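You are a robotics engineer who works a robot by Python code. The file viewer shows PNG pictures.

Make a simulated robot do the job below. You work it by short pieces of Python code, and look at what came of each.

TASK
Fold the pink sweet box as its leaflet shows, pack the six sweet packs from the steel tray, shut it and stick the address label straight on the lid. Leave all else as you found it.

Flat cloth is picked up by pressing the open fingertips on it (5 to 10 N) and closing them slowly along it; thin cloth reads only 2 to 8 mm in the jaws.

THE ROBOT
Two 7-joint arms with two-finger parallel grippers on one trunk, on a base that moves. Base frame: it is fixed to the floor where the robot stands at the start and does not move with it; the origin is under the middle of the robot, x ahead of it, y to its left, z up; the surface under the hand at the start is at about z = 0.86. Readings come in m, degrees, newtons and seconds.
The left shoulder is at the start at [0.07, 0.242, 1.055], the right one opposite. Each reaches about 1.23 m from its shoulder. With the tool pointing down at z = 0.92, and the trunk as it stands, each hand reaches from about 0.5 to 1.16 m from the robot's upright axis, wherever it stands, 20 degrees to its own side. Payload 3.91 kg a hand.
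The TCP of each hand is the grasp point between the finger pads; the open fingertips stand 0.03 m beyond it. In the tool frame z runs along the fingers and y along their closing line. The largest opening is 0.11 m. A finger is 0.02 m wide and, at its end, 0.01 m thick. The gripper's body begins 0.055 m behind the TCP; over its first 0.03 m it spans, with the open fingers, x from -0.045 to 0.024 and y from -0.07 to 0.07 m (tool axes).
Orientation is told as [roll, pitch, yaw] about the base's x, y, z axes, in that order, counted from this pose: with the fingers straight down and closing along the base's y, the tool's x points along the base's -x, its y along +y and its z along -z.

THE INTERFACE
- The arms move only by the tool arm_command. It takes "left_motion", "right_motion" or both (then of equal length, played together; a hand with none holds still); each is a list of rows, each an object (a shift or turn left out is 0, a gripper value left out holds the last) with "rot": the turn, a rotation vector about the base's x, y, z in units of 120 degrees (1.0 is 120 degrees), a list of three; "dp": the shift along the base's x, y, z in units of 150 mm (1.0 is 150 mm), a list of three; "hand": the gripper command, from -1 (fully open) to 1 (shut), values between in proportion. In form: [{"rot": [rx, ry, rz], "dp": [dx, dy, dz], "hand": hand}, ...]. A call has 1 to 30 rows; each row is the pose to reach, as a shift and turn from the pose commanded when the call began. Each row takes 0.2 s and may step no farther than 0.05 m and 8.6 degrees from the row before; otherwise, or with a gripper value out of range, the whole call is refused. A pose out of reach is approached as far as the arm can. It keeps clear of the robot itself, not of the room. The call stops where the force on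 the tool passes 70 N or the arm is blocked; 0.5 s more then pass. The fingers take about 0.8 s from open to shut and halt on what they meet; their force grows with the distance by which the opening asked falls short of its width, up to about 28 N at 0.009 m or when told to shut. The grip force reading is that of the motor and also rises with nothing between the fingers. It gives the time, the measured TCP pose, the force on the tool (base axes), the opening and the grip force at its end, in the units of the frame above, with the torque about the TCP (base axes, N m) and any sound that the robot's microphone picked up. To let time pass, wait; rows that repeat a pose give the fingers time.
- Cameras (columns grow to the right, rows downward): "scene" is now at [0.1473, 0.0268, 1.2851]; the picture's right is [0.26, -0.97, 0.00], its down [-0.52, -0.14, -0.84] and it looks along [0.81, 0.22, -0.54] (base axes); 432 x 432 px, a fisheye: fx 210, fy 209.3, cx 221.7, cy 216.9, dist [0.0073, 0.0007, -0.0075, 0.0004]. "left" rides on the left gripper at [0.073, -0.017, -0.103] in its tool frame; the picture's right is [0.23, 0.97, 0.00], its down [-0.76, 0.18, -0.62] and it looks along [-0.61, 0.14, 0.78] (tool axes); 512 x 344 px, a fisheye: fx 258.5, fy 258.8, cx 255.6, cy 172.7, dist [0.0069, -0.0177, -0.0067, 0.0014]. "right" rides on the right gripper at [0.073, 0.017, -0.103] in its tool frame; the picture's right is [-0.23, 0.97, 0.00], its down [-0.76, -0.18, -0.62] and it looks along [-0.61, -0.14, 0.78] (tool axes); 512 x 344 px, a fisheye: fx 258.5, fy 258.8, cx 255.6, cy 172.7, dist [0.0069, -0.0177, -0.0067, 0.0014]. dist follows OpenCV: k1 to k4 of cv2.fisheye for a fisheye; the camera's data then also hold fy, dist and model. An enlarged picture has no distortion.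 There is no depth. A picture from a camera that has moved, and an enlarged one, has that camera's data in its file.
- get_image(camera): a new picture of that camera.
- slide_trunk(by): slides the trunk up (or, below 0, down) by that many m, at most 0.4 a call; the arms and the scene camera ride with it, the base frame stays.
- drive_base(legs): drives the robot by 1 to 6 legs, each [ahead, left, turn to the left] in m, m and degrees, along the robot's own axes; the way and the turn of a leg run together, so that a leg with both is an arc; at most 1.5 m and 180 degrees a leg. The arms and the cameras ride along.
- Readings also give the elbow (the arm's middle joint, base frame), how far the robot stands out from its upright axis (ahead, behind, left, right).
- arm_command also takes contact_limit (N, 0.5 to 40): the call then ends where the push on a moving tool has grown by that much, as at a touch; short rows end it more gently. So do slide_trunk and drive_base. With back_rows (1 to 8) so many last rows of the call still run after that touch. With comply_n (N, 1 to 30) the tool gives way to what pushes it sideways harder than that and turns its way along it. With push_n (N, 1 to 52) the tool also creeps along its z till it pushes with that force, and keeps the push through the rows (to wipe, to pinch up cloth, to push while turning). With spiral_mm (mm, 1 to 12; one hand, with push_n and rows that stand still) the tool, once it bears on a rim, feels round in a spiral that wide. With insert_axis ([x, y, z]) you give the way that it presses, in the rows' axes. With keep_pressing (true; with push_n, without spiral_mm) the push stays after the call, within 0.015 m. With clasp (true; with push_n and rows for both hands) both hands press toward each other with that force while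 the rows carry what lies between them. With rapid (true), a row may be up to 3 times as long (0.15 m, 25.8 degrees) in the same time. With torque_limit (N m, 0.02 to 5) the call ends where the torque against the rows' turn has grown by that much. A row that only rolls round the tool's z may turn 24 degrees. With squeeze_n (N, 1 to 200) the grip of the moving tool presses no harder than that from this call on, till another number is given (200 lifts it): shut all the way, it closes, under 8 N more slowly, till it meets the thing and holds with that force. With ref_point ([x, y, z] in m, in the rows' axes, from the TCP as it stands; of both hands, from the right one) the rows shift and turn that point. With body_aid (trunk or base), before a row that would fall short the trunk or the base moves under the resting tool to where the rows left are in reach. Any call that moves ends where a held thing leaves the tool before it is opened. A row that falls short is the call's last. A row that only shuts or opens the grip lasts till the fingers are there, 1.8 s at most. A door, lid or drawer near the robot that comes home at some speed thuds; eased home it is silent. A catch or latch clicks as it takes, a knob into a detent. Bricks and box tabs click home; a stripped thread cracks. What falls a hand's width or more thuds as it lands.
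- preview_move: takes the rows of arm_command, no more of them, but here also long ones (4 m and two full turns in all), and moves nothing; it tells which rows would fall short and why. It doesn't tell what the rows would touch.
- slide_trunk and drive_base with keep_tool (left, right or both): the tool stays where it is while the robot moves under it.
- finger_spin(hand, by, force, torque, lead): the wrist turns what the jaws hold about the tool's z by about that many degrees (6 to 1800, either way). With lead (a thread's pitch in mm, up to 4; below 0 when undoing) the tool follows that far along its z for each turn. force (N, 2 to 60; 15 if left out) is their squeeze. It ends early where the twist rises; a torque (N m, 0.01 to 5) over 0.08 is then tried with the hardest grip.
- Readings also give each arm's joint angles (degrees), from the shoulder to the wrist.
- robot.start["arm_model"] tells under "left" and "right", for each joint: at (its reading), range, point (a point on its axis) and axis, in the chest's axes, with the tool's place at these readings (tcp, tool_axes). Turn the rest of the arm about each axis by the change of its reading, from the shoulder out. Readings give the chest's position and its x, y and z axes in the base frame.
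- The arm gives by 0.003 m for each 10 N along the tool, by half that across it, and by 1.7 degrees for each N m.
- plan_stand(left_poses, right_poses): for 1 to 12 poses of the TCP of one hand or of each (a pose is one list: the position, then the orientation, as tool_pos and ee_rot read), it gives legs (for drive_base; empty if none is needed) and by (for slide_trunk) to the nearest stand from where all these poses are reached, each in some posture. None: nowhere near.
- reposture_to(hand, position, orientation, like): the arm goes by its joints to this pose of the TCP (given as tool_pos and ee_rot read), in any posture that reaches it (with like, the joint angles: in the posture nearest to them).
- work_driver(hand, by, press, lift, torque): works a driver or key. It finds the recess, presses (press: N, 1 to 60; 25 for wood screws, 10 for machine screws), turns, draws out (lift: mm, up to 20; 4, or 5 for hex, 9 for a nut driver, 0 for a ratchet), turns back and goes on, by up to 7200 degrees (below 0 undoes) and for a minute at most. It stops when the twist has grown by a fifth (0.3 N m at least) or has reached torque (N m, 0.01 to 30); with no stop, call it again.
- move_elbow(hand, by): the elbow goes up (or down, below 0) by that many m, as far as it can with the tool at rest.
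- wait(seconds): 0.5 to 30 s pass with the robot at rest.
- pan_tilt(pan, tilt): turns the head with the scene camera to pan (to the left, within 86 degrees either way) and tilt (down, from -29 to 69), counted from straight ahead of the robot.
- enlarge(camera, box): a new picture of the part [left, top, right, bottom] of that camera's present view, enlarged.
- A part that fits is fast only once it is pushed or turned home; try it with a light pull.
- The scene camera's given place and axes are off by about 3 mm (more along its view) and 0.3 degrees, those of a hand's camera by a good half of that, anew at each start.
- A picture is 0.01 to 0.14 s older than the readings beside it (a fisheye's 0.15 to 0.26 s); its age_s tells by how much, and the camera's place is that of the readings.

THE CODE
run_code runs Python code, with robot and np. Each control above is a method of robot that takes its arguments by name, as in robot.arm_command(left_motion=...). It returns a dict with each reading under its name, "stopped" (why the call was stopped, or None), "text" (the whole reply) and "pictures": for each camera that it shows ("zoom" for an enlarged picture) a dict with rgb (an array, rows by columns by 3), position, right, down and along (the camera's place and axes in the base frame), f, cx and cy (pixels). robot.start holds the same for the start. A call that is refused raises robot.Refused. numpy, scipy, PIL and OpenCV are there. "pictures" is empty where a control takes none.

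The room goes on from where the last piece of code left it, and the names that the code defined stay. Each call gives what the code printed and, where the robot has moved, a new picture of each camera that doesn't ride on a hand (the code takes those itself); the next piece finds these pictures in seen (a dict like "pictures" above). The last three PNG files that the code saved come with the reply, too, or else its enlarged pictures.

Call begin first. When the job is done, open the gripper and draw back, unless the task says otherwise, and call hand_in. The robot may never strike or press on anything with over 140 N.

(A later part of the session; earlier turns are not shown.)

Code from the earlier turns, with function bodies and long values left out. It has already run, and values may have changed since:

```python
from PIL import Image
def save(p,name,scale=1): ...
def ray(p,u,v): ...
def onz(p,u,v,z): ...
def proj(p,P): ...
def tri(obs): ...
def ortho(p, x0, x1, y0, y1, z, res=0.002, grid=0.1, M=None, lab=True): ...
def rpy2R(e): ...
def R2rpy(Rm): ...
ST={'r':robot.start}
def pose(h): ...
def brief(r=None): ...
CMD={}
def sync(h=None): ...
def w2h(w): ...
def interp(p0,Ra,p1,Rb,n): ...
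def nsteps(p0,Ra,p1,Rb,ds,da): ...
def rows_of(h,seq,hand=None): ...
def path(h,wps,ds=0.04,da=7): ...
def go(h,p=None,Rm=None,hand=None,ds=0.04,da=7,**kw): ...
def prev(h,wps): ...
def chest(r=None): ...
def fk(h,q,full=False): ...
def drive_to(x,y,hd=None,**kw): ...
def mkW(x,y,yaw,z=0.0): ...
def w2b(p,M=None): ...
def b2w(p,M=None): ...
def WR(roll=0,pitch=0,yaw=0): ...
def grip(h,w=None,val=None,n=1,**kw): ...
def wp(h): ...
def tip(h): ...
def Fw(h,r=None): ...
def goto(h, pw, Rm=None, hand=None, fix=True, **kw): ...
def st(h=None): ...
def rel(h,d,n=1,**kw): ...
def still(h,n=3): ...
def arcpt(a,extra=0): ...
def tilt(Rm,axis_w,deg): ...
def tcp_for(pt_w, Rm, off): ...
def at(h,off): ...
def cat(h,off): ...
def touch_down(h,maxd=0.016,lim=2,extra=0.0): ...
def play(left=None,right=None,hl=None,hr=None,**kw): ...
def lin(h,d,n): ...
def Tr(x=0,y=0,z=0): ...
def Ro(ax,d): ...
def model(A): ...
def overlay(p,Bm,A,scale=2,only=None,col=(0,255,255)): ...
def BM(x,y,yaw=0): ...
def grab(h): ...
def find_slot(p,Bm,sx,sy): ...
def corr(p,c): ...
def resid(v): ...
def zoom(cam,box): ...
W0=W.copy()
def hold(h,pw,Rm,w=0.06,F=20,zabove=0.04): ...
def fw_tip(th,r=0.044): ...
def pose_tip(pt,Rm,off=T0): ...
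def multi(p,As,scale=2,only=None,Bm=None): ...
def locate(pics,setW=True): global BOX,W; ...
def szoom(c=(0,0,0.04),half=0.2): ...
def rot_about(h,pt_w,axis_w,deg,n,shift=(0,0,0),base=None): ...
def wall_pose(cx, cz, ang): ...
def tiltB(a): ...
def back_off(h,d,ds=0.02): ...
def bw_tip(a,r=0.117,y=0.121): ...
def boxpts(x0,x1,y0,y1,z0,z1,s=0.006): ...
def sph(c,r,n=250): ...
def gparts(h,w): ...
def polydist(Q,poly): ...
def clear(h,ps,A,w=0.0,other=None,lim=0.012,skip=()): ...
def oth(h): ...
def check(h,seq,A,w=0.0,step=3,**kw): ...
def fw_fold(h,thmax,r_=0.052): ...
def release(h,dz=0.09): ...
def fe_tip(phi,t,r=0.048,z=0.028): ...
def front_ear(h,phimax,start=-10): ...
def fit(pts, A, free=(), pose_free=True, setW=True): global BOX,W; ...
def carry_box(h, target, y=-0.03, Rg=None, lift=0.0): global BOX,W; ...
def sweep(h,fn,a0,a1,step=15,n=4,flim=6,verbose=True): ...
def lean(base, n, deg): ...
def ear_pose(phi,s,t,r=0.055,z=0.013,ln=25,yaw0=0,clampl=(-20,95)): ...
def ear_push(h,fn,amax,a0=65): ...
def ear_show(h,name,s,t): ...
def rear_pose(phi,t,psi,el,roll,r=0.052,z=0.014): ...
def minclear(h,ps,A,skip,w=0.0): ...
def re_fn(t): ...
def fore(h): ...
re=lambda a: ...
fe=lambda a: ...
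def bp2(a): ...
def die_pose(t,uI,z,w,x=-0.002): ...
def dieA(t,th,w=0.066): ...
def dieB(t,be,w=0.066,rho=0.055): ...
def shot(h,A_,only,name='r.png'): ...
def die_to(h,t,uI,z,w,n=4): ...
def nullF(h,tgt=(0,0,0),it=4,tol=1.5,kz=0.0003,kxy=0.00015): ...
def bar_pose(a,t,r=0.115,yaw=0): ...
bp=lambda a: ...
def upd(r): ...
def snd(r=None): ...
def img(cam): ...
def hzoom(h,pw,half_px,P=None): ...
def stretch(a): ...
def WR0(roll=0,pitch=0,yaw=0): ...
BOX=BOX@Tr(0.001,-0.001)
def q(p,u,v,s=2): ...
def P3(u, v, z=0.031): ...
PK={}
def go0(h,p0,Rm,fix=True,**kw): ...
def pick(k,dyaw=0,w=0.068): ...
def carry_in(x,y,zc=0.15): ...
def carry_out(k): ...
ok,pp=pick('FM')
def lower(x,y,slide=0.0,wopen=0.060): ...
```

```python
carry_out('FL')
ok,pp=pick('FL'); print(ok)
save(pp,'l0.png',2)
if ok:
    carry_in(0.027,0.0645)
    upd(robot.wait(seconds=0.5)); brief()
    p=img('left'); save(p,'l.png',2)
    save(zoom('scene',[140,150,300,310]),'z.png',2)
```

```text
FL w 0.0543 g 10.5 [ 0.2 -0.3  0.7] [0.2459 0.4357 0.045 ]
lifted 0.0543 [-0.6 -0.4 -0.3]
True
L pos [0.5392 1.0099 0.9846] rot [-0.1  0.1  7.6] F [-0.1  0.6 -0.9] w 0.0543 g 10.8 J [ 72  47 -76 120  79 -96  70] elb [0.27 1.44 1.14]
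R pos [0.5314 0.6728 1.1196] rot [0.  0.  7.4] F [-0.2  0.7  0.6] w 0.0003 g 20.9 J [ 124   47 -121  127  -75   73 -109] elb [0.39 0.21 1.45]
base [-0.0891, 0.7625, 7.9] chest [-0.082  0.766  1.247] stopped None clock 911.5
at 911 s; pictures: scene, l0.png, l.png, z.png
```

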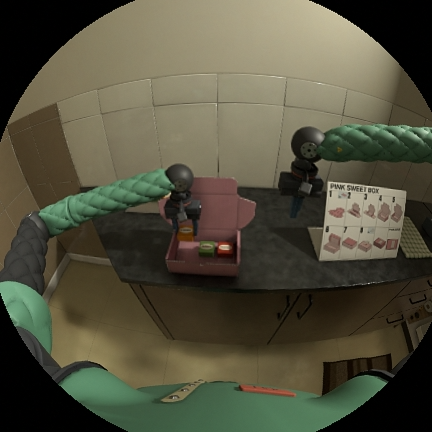

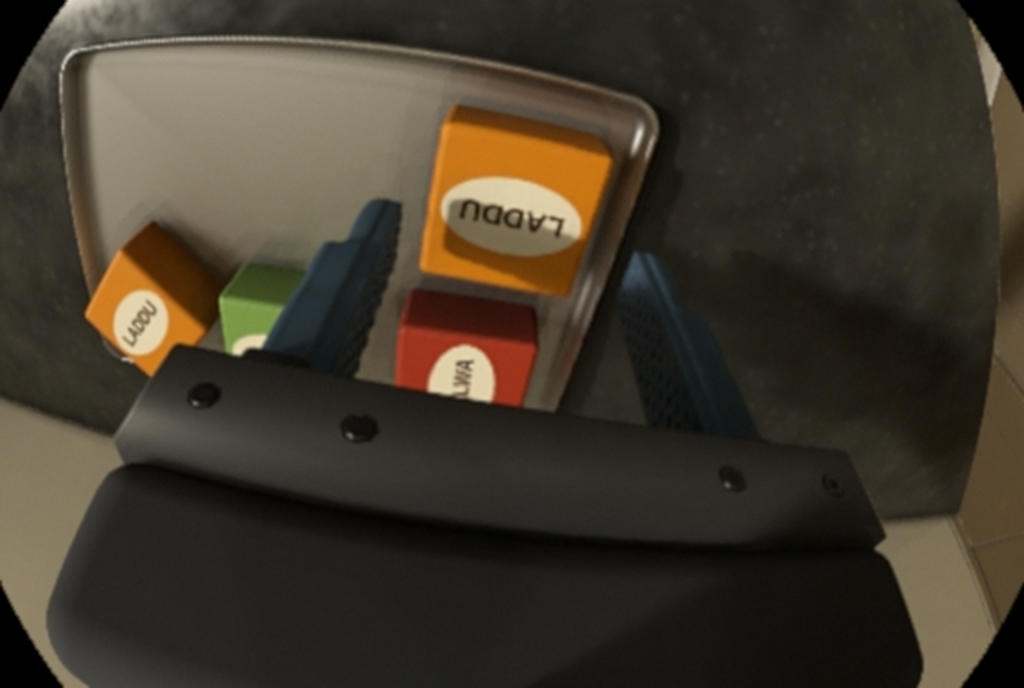

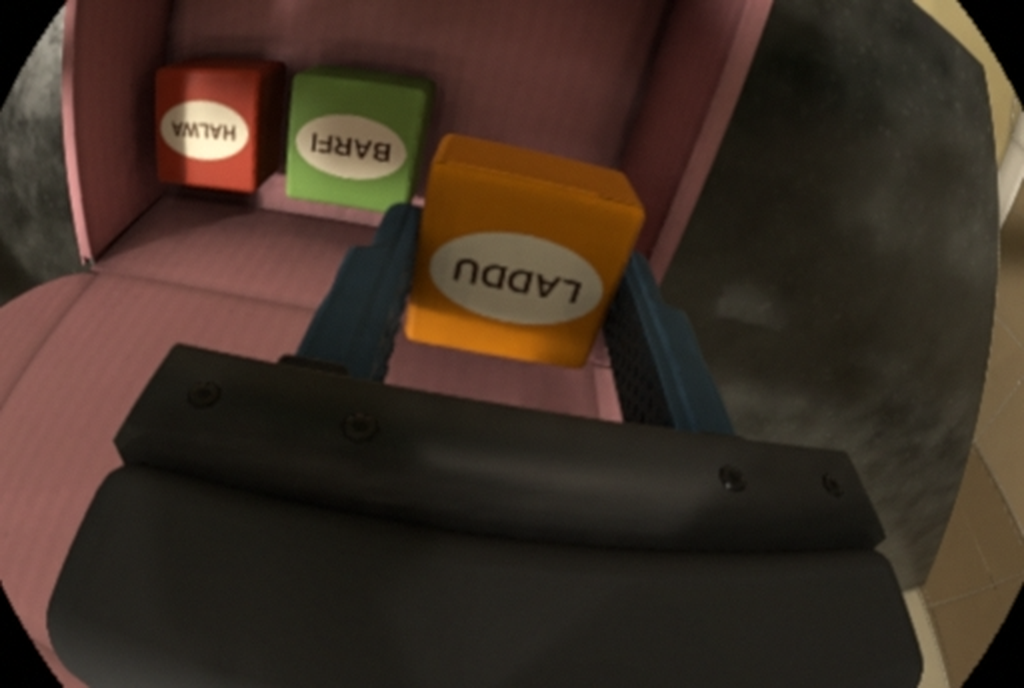

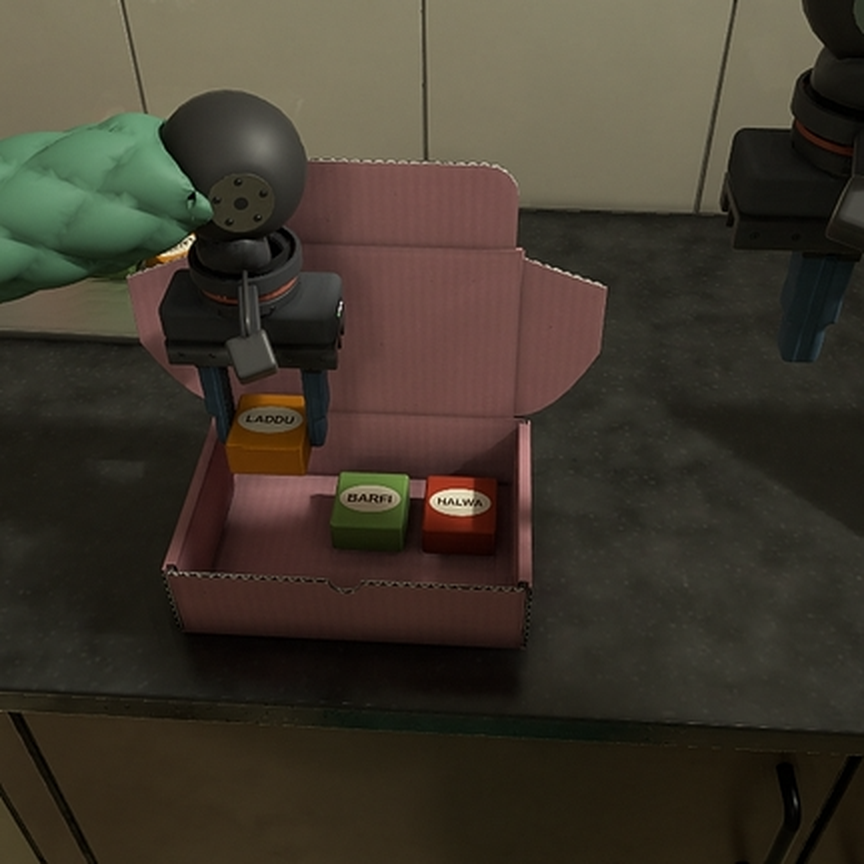

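```python
print(lower(0.027,0.0645,slide=-0.005,wopen=0.0595))
upd(robot.wait(seconds=0.5)); brief()
p=img('left'); save(p,'l.png',2); save(zoom('scene',[140,150,300,310]),'z.png',2)
```

```text
stop None [0.026  0.0645 0.0515] [-0.8  0.  -0.3]
slide None [0.0287 0.0599 0.0491] [ 0.7  1.3 -0.5]
STOP: stopped in row 1 (left hand): the force on the tool changed by as much as w
down [0.03   0.0589 0.0434] [ 0.3  0.2 -1.3]
up None [ 0.   0.1 -0.1]
True
L pos [0.5299 1.0031 1.0015] rot [0.2 0.  7.3] F [ 0.2  0.6 -0.8] w 0.0595 g 0.1 J [ 72  47 -75 121  80 -98  72] elb [0.27 1.43 1.14]
R pos [0.531  0.6728 1.1197] rot [0.  0.  7.4] F [-0.2  0.2  0.1] w 0.0003 g 20.3 J [ 124   47 -121  127  -75   73 -108] elb [0.39 0.2  1.45]
base [-0.0891, 0.7625, 7.9] chest [-0.081  0.766  1.249] stopped None clock 923.9
at 924 s; pictures: scene, l.png, z.png
```

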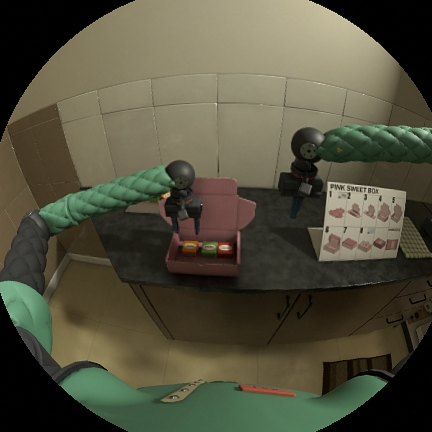

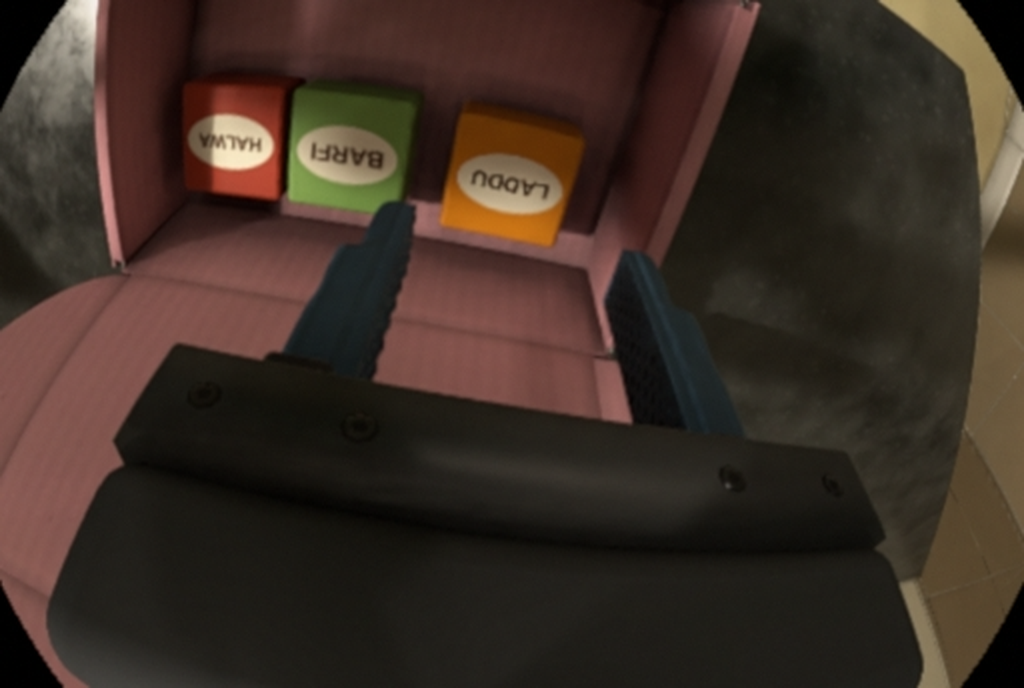

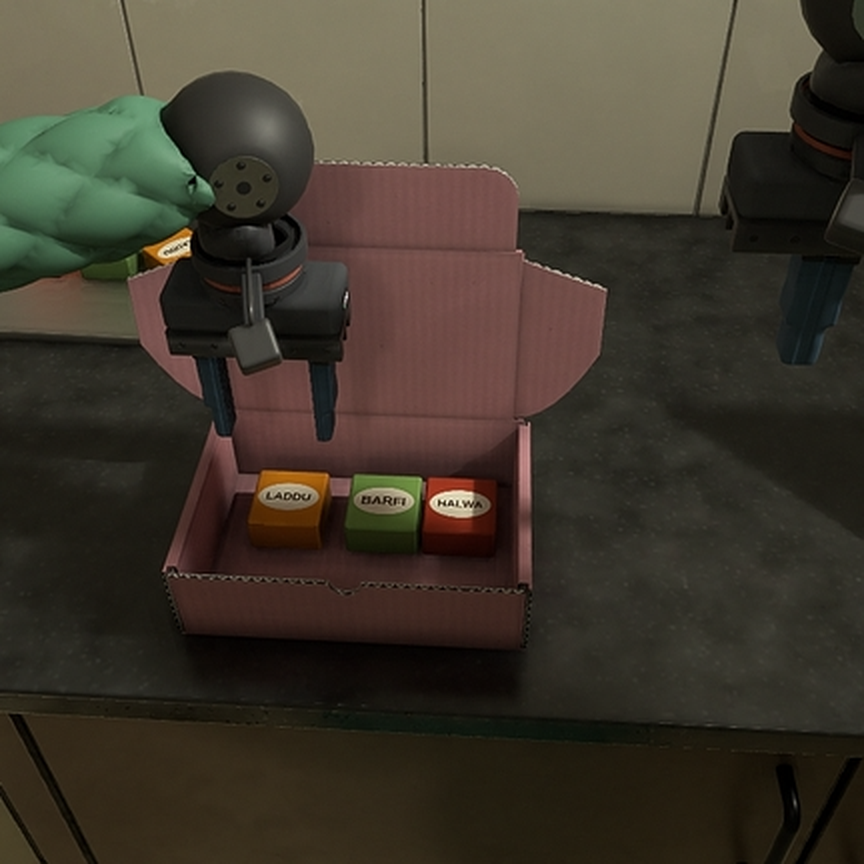

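```python
def lower2(x,y,dx=0.0,dy=0.0,wopen=0.060):
    r=go('left',w2b([x,y,0.085]),WR(),contact_limit=4)
    if ST['r']['stopped']: return False
    goto('left',[x,y,0.085],WR())
    r=go('left',w2b([x,y,0.052]),WR(),contact_limit=3)
    print('stop',ST['r']['stopped'],b2w(pose('left')[0]).round(4),Fw('left').round(1))
    if ST['r']['stopped']: return False
    goto('left',[x,y,0.049],WR())
    if dy:
        go('left',w2b([x,y+dy,0.049]),WR(),contact_limit=5)
        print('slide',ST['r']['stopped'],b2w(pose('left')[0]).round(4),Fw('left').round(1))
        if ST['r']['stopped']: return False
    if dx:
        go('left',w2b([x+dx,y+dy,0.049]),WR(),contact_limit=5)
        print('slide',ST['r']['stopped'],b2w(pose('left')[0]).round(4),Fw('left').round(1))
        if ST['r']['stopped']: return False
    p=b2w(CMD['left'][0])
    go('left',w2b([p[0],p[1],0.039]),WR(),contact_limit=2)
    print('down',b2w(pose('left')[0]).round(4),Fw('left').round(1))
    sync('left')
    grip('left',w=wopen,n=3)
    p=b2w(CMD['left'][0])
    go('left',w2b([p[0],p[1],0.075]),WR(),contact_limit=4)
    print('up',ST['r']['stopped'],Fw('left').round(1))
    if ST['r']['stopped']: return False
    go('left',w2b([min(p[0],0.02),p[1],0.14]),WR())
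    return True
carry_out('BL')
ok,pp=pick('BL'); print(ok)
save(pp,'l0.png',2)
if ok:
    carry_in(-0.036,-0.060)
    upd(robot.wait(seconds=0.5)); brief()
    p=img('left'); save(p,'l.png',2)
```

```text
BL w 0.055 g 10.5 [ 0.4  0.2 -0.2] [0.3211 0.429  0.0446]
lifted 0.0547 [ 0.1 -0.  -0.6]
True
L pos [0.4904 0.8771 0.9839] rot [0.2 0.3 7.2] F [ 0.6  0.7 -0.7] w 0.0547 g 11.0 J [ 72  35 -78 124  78 -99  86] elb [0.34 1.35 1.11]
R pos [0.5326 0.6723 1.121 ] rot [0.1 0.  7.4] F [-0.3 -0.1 -0.6] w 0.0003 g 20.4 J [ 124   47 -121  127  -75   73 -108] elb [0.39 0.21 1.45]
base [-0.0891, 0.7625, 7.9] chest [-0.081  0.765  1.248] stopped None clock 945.4
at 945 s; pictures: scene, l0.png, l.png
```

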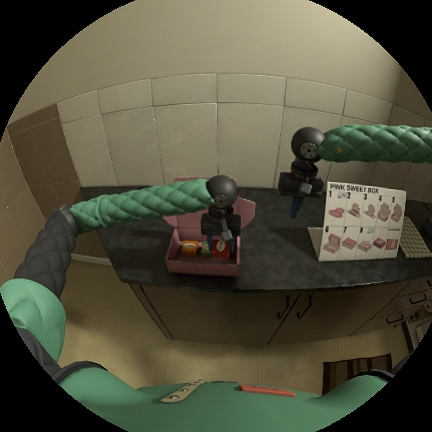

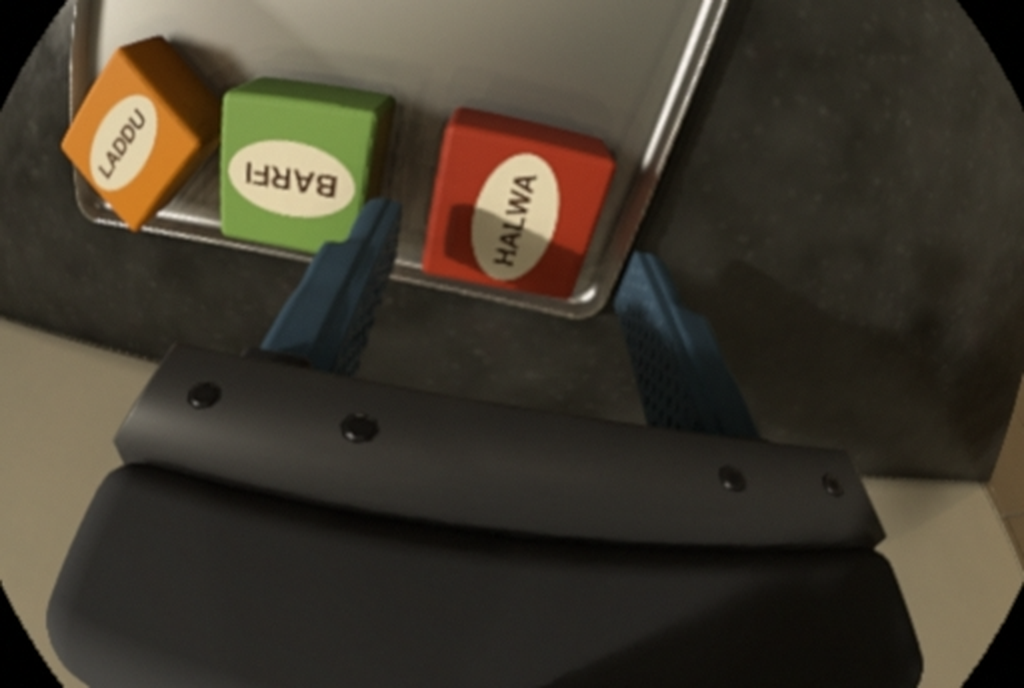

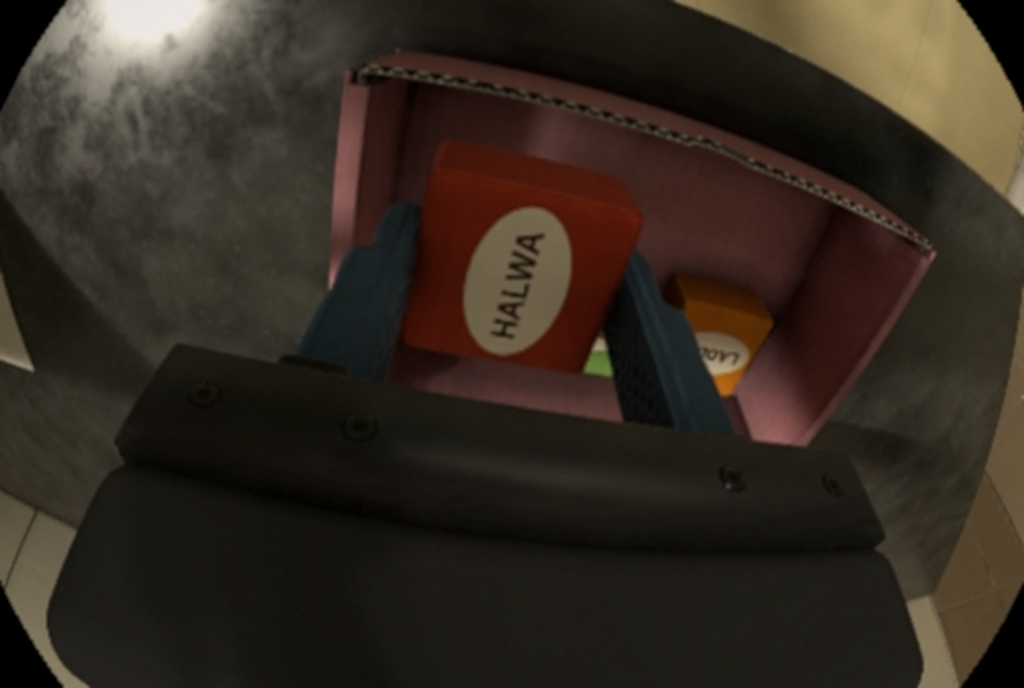

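```python
print(lower2(-0.037,-0.060,dx=0.015,dy=-0.002))
upd(robot.wait(seconds=0.5))
p=img('left'); save(p,'l.png',2); save(zoom('scene',[140,150,300,310]),'z.png',2)
carry_out('BM')
go0('left',[0.29,0.33,0.12],WR0())
upd(robot.wait(seconds=0.5))
p=img('left'); 
o=ortho(p,0.22,0.40,0.20,0.42,0.031,res=0.0003,grid=0.02,M=W0); print(type(o))
save(o,'o.png',1) if not hasattr(o,'save') else o.save('o.png')
```

```text
stop None [-0.0382 -0.0593  0.0514] [ 0.7 -0.5 -1. ]
slide None [-0.0384 -0.0618  0.0507] [-0.4  0.3 -1. ]
slide None [-0.0238 -0.0624  0.0502] [-0.4  0.6 -1.3]
STOP: stopped in row 1 (left hand): the force on the tool changed by as much as w
down [-0.0221 -0.0617  0.0429] [ 0.  -0.5 -0.6]
up None [ 0.4 -0.5  0.2]
True
<class 'numpy.ndarray'>
Traceback (most recent call last):
  File "code104", line 9, in <module>
    save(o,'o.png',1) if not hasattr(o,'save') else o.save('o.png')
    ~~~~^^^^^^^^^^^^^
  File "code1", line 4, in save
    im=Image.fromarray(np.asarray(p['rgb']).astype('uint8'))
                                  ~^^^^^^^
IndexError: only integers, slices (`:`), ellipsis (`...`), numpy.newaxis (`None`) and integer or boolean arrays are valid indices
at 967 s; pictures: scene, l.png, z.png
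```

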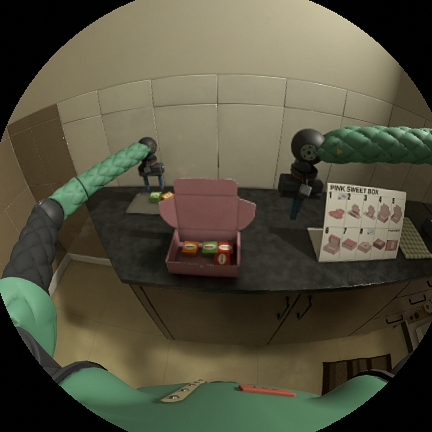

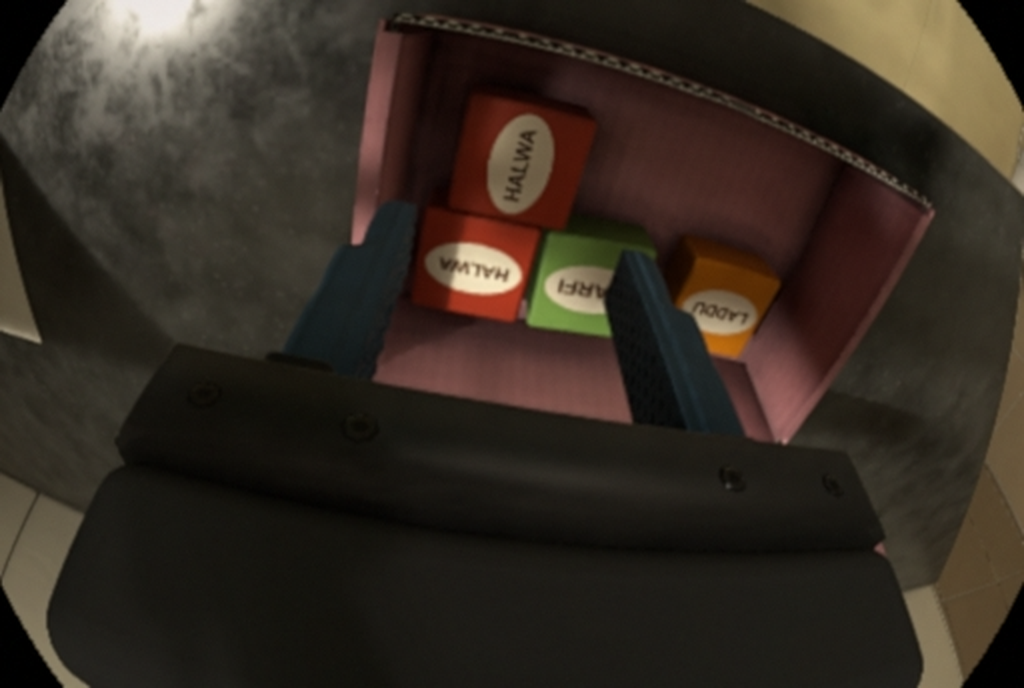

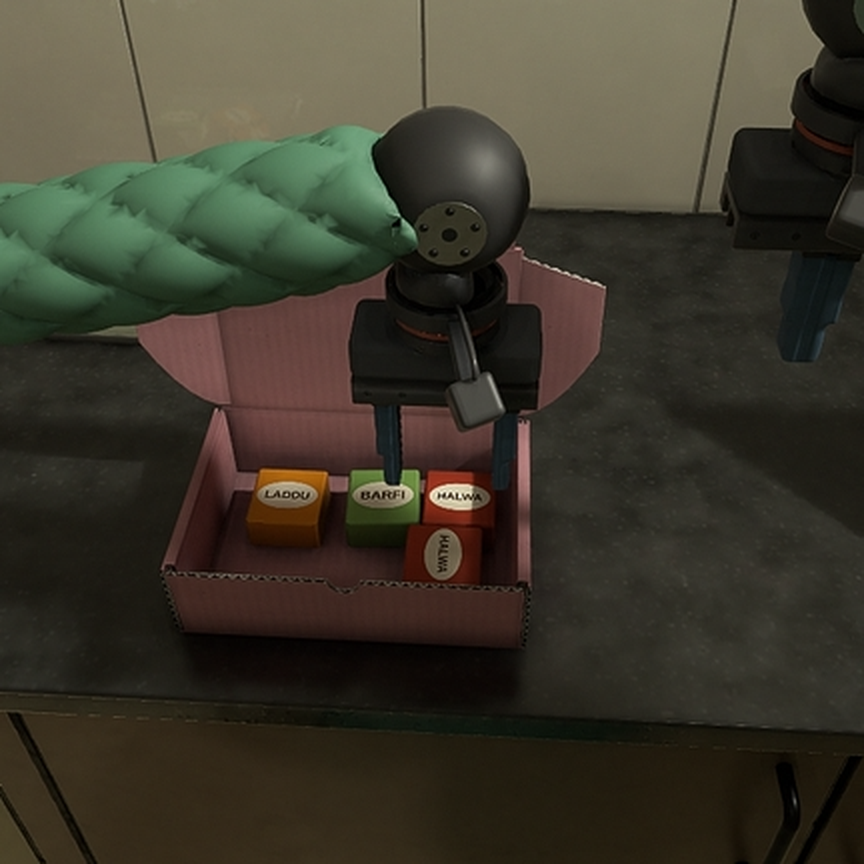

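```python
Image.fromarray(o.astype('uint8')).save('o.png'); save(p,'l.png',2); print(PK)
```

```text
{'FR': (array([0.24075165, 0.27312169]), np.float64(6.5501115584990055)), 'FM': (array([0.24254481, 0.35313491]), np.float64(2.4314791243710516)), 'FL': (array([0.2445941, 0.4337291]), np.float64(-1.435083620576359)), 'BM': (array([0.32311601, 0.35140612]), np.float64(-1.2232783217525725)), 'BL': (array([0.32324762, 0.42828547]), np.float64(0.6088394116984138)), 'BR': (array([0.31658529, 0.27875568]), np.float64(-41.918046011466814))}
at 967 s; pictures: o.png, l.png
```

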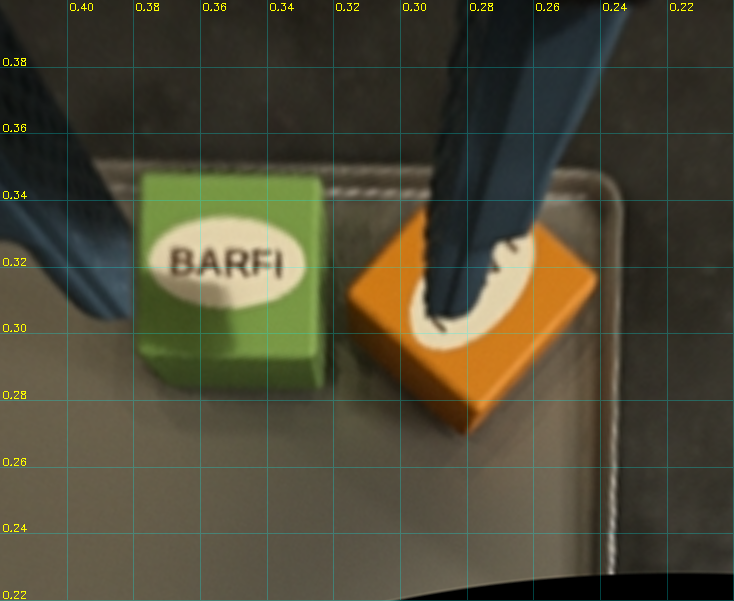

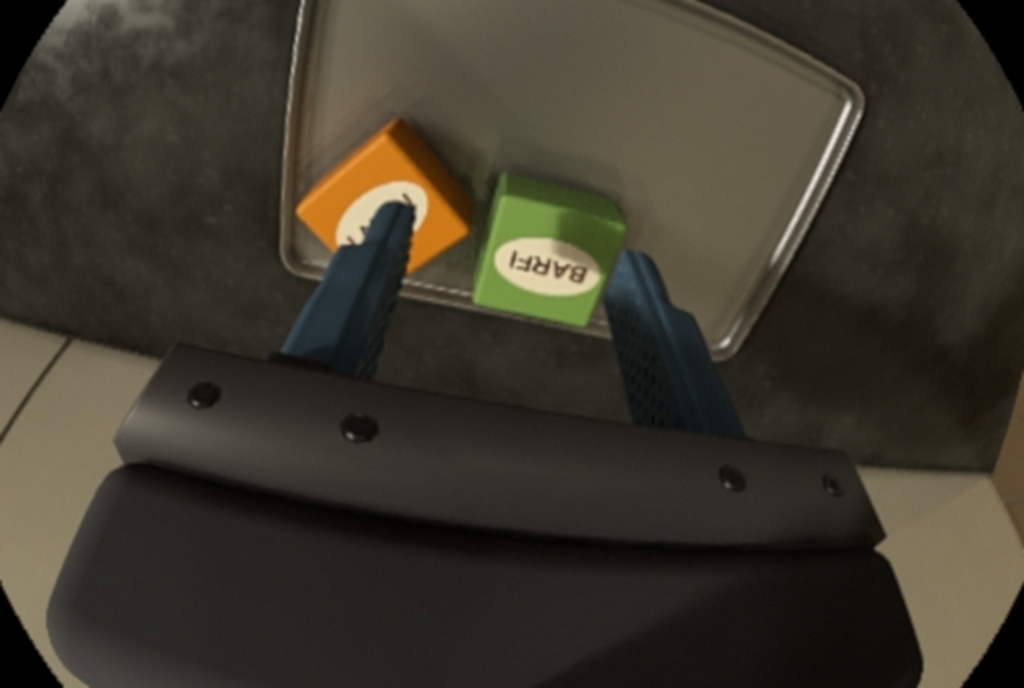

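```python
PK['BM']=(np.array([0.3208,0.3510]),-1.2); PK['BR']=(np.array([0.3145,0.2783]),-42.5)
for k,yw in (('BM',88.8),('BM',-91.2),('BR',47.5),('BR',-42.5)):
    c=PK[k][0]
    print(k,yw,prev('left',[(w2b([c[0],c[1],0.12],W0),WR0(0,0,yw/2)),(w2b([c[0],c[1],0.12],W0),WR0(0,0,yw)),(w2b([c[0],c[1],0.044],W0),WR0(0,0,yw))]))
brief()
```

```text
BM 88.8 every row is in reach
BM -91.2 every row is in reach
BR 47.5 every row is in reach
BR -42.5 every row is in reach
L pos [0.8075 1.2629 0.9778] rot [ 0.1 -0.2  7.4] F [-0.1  0.1 -0.4] w 0.0598 g 0.0 J [ 76  42 -73  71  77 -93  28] elb [0.32 1.4  1.16]
R pos [0.5326 0.6748 1.1199] rot [0.  0.  7.4] F [0.3 0.3 0.2] w 0.0003 g 20.4 J [ 124   47 -121  127  -75   73 -108] elb [0.39 0.21 1.45]
base [-0.0891, 0.7625, 7.9] chest [-0.08   0.767  1.253] stopped None clock 967.3
at 967 s; pictures: scene
```

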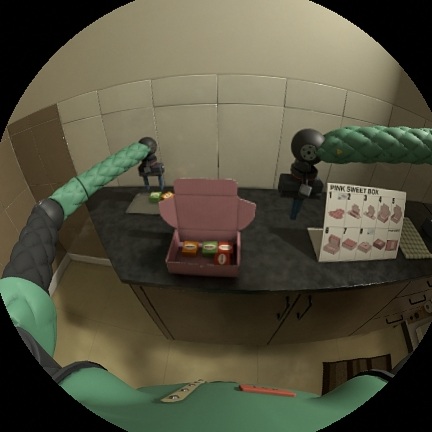

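```python
ok,pp=pick('BM',dyaw=-90); print(ok); brief()
save(pp,'l0.png',2)
if ok:
    go0('left',[0.26,0.33,0.15],WR0())
    carry_in(-0.037,0.014)
    upd(robot.wait(seconds=0.5)); brief()
    p=img('left'); save(p,'l.png',2)
```

```text
BM w 0.0547 g 8.2 [-0.3 -0.8 -0.4] [0.3199 0.352  0.0424]
lifted 0.0543 [-0.3 -0.5 -0.5]
True
L pos [0.8373 1.2864 1.0045] rot [  0.3   0.1 -83.8] F [-0.2 -0.5 -0.5] w 0.0543 g 10.8 J [ 80  40 -76  64  79 -92 -68] elb [0.33 1.38 1.19]
R pos [0.5328 0.6746 1.1197] rot [0.  0.  7.4] F [ 0.3  0.2 -0.3] w 0.0003 g 20.1 J [ 123   47 -121  127  -75   73 -108] elb [0.39 0.21 1.46]
base [-0.0891, 0.7625, 7.9] chest [-0.08   0.765  1.254] stopped None clock 976.6
L pos [0.4803 0.9521 0.9833] rot [0.1 0.1 7.4] F [-0.3 -0.5 -1.4] w 0.0543 g 11.8 J [ 69  44 -75 127  77 -99  80] elb [0.28 1.41 1.11]
R pos [0.5316 0.6733 1.1204] rot [0.1 0.  7.4] F [-0.6 -0.6  0.9] w 0.0003 g 20.6 J [ 123   47 -121  127  -75   73 -108] elb [0.39 0.21 1.45]
base [-0.0891, 0.7625, 7.9] chest [-0.083  0.766  1.254] stopped None clock 986.8
at 987 s; pictures: scene, l0.png, l.png
```

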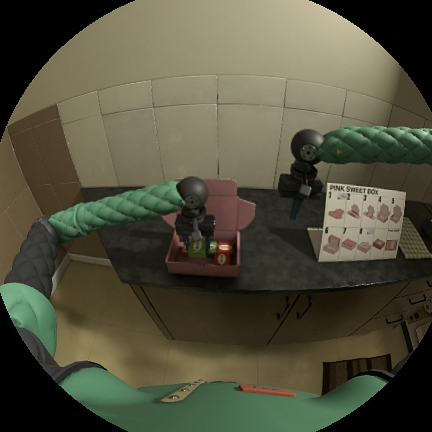

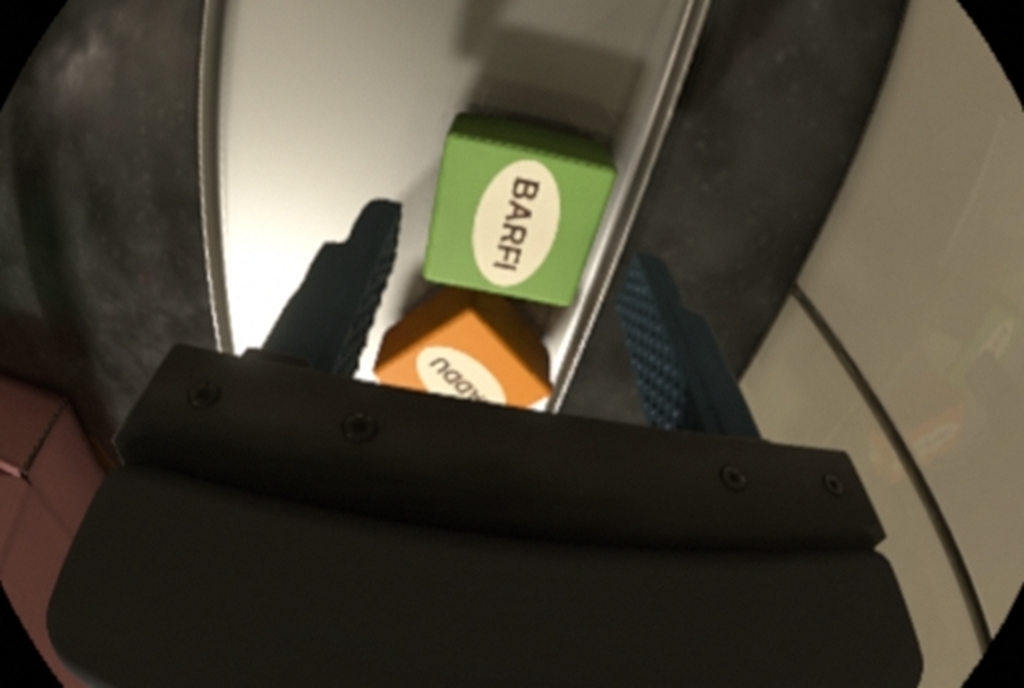

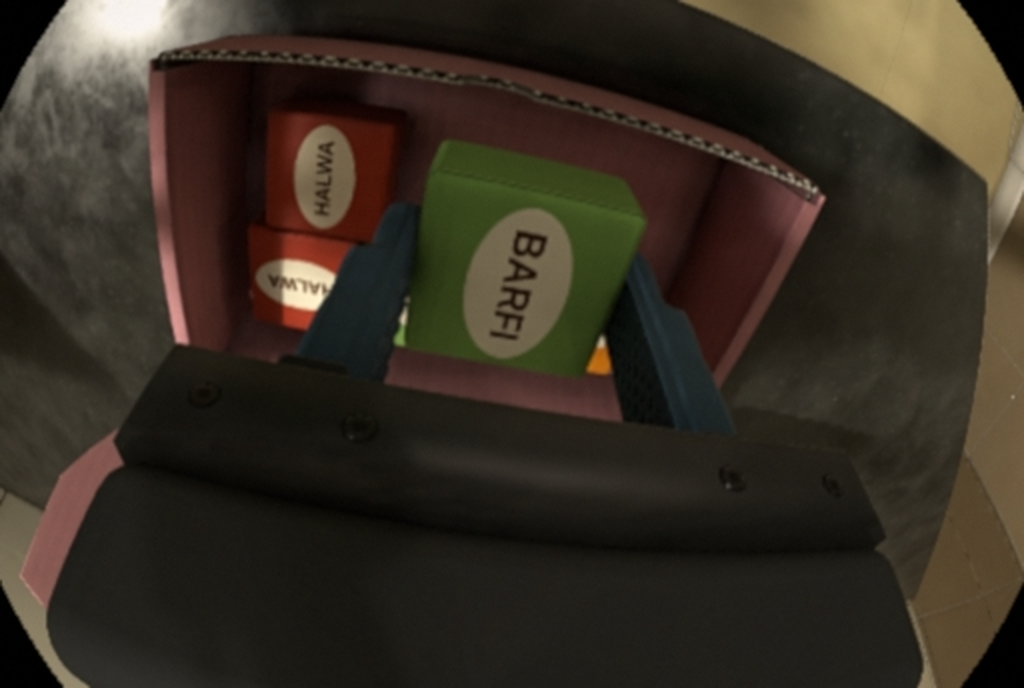

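```python
def lower3(x,y,slides=(),wopen=0.060):
    r=go('left',w2b([x,y,0.085]),WR(),contact_limit=4)
    if ST['r']['stopped']: return False
    goto('left',[x,y,0.085],WR())
    r=go('left',w2b([x,y,0.052]),WR(),contact_limit=3)
    print('stop',ST['r']['stopped'],b2w(pose('left')[0]).round(4),Fw('left').round(1))
    if ST['r']['stopped']: return False
    goto('left',[x,y,0.048],WR())
    for (sx,sy) in slides:
        go('left',w2b([sx,sy,0.048]),WR(),contact_limit=5)
        print('slide',ST['r']['stopped'],b2w(pose('left')[0]).round(4),Fw('left').round(1))
        if ST['r']['stopped']: return False
    p=b2w(CMD['left'][0])
    go('left',w2b([p[0],p[1],0.037]),WR(),contact_limit=2)
    print('down',b2w(pose('left')[0]).round(4),Fw('left').round(1))
    sync('left')
    grip('left',w=wopen,n=3)
    p=b2w(CMD['left'][0])
    go('left',w2b([p[0],p[1],0.075]),WR(),contact_limit=4)
    print('up',ST['r']['stopped'],Fw('left').round(1))
    if ST['r']['stopped']: return False
    go('left',w2b([min(p[0],0.02),p[1],0.14]),WR())
    return True
ok=lower3(-0.037,0.013,[(-0.024,0.013),(-0.024,-0.003)])
upd(robot.wait(seconds=0.5))
p=img('left'); save(p,'l1.png',2)
if ok:
    carry_out('BR')
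    ok,pp=pick('BR'); print(ok); save(pp,'l0.png',2)
    if ok:
        go0('left',[0.26,0.30,0.15],WR0())
        carry_in(-0.037,0.0645)
        upd(robot.wait(seconds=0.5)); brief()
        p=img('left'); save(p,'l.png',2)
```

```text
stop None [-0.0377  0.014   0.0521] [-0.1  0.  -1.7]
slide None [-0.0249  0.0139  0.0472] [-0.4  0.3 -0.8]
slide None [-0.0259 -0.001   0.0482] [-0.1  0.3 -0.6]
STOP: stopped in row 1 (left hand): the force on the tool changed by as much as w
down [-0.0261 -0.0007  0.041 ] [-0.5  0.1  1.6]
up None [ 0.9 -1.2  0. ]
BR w 0.0547 g 10.8 [ 0.2 -0.4 -1. ] [0.3129 0.2778 0.0432]
lifted 0.0547 [-0.  -0.2 -0.7]
True
L pos [0.4748 1.0018 0.9849] rot [-0.1  0.1  7.4] F [-0.8 -0.9 -1.3] w 0.0547 g 11.0 J [ 68  50 -74 128  78 -98  75] elb [0.25 1.45 1.12]
R pos [0.5308 0.6739 1.1197] rot [0.  0.  7.4] F [ 0.1  0.  -0.7] w 0.0003 g 20.7 J [ 123   47 -121  127  -75   73 -108] elb [0.39 0.21 1.46]
base [-0.0891, 0.7625, 7.9] chest [-0.082  0.766  1.254] stopped None clock 1026.1
at 1026 s; pictures: scene, l1.png, l0.png, l.png
```

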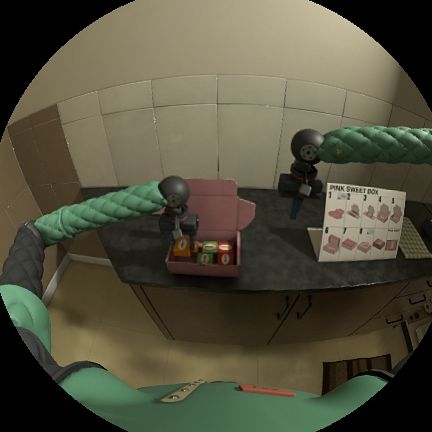

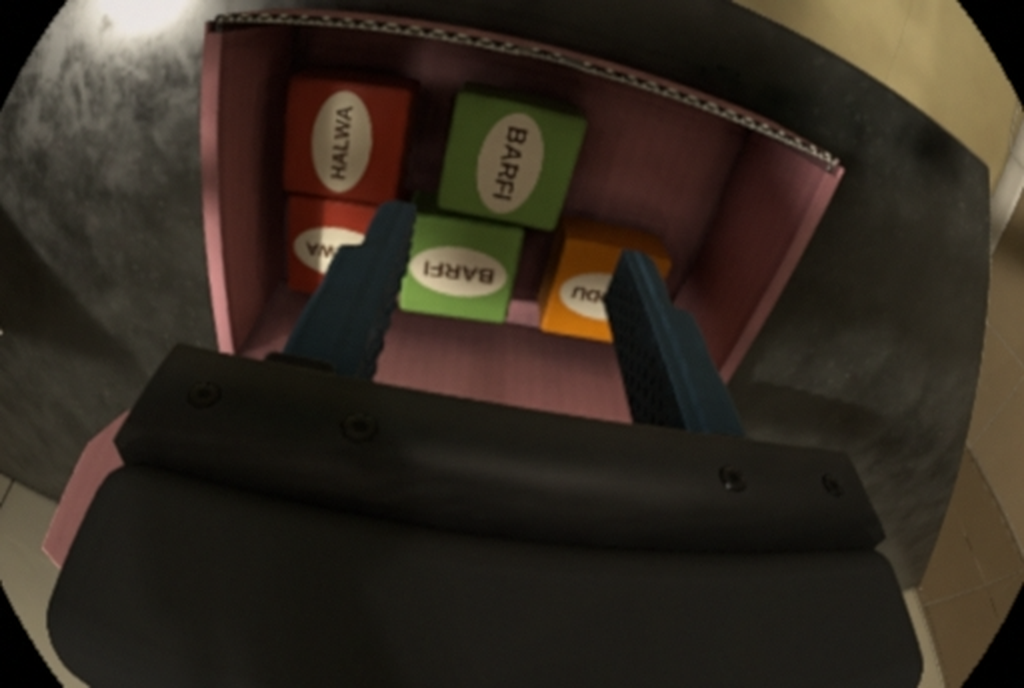

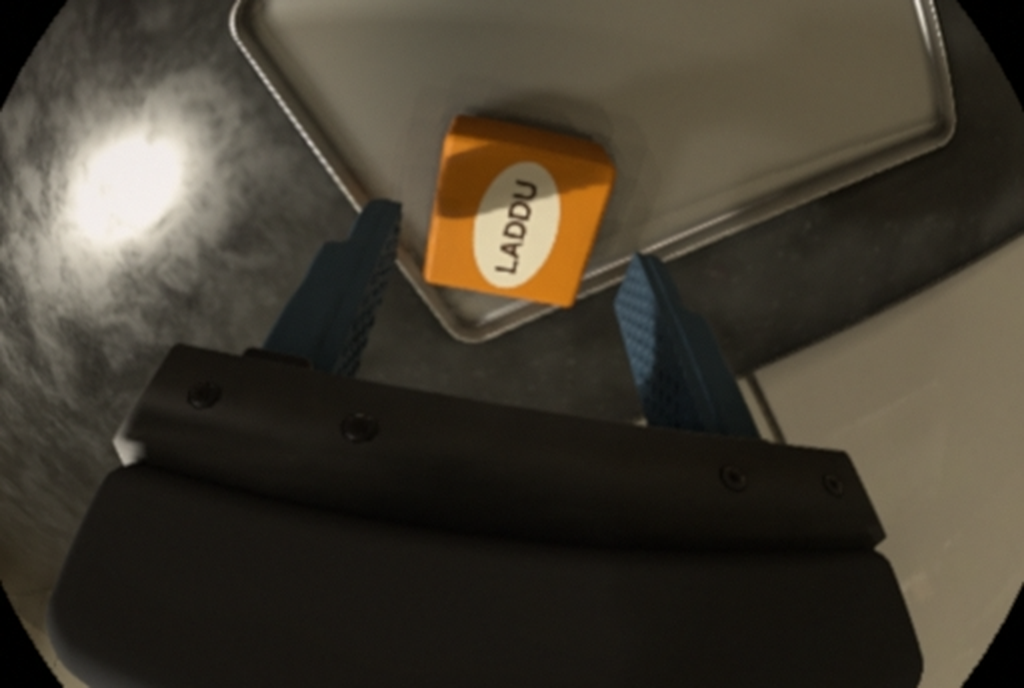

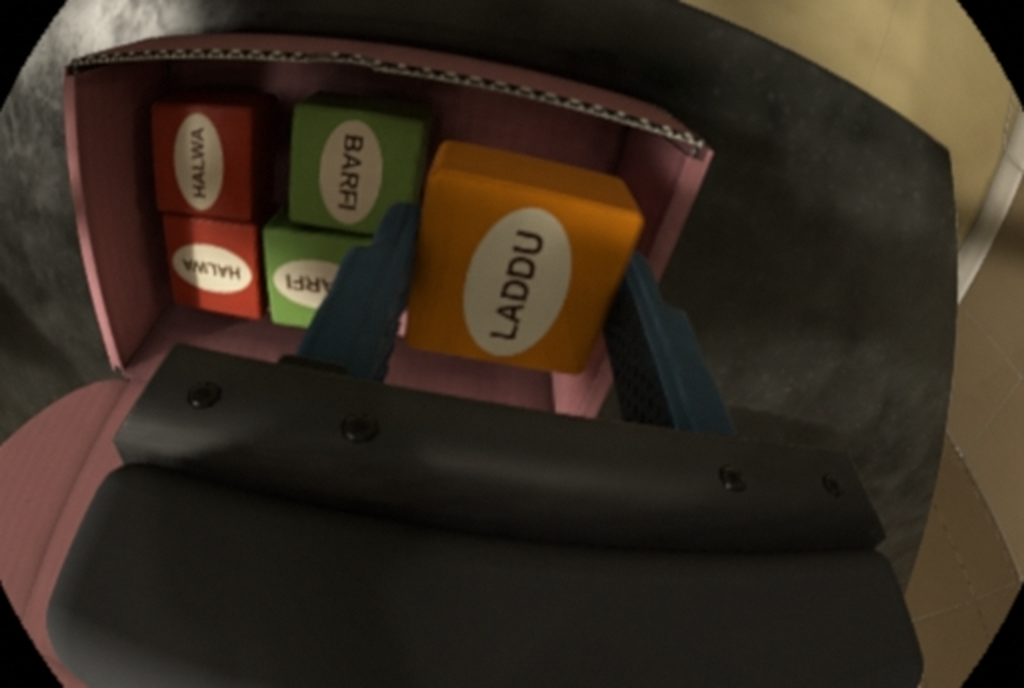

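```python
ok=lower3(-0.037,0.066,[(-0.023,0.065),(-0.023,0.060)],wopen=0.0595)
print(ok)
if ok: goto('left',[-0.01,0.0,0.16],WR(),hand=-1)
upd(robot.wait(seconds=0.5)); brief()
p=img('left'); save(p,'l.png',2)
o=ortho(p,-0.10,0.10,-0.14,0.14,0.033,res=0.0003,grid=0.02,M=BOX); Image.fromarray(o.astype('uint8')).save('o.png')
```

```text
stop None [-0.0363  0.0664  0.0529] [ 0.4 -0.2 -0.8]
slide None [-0.0239  0.0633  0.0482] [-0.8  0.2  0.1]
slide None [-0.022   0.0583  0.0476] [ 0.8 -0.5 -1.2]
STOP: stopped in row 1 (left hand): the force on the tool changed by as much as w
down [-0.0241  0.0589  0.0429] [ 0.  -0.4 -0.7]
up None [-1.2  0.7 -0.3]
True
L pos [0.5088 0.941  1.0206] rot [0.  0.4 7.4] F [-0.1 -0.3  0.3] w 0.1099 g 0.0 J [  71   41  -73  123   80 -101   79] elb [0.31 1.39 1.12]
R pos [0.532  0.6728 1.1194] rot [0.1 0.  7.4] F [0.2 0.  0.4] w 0.0003 g 20.3 J [ 123   47 -121  127  -75   73 -108] elb [0.39 0.21 1.45]
base [-0.089, 0.7625, 7.9] chest [-0.082  0.765  1.253] stopped None clock 1039.7
at 1040 s; pictures: scene, l.png, o.png
```

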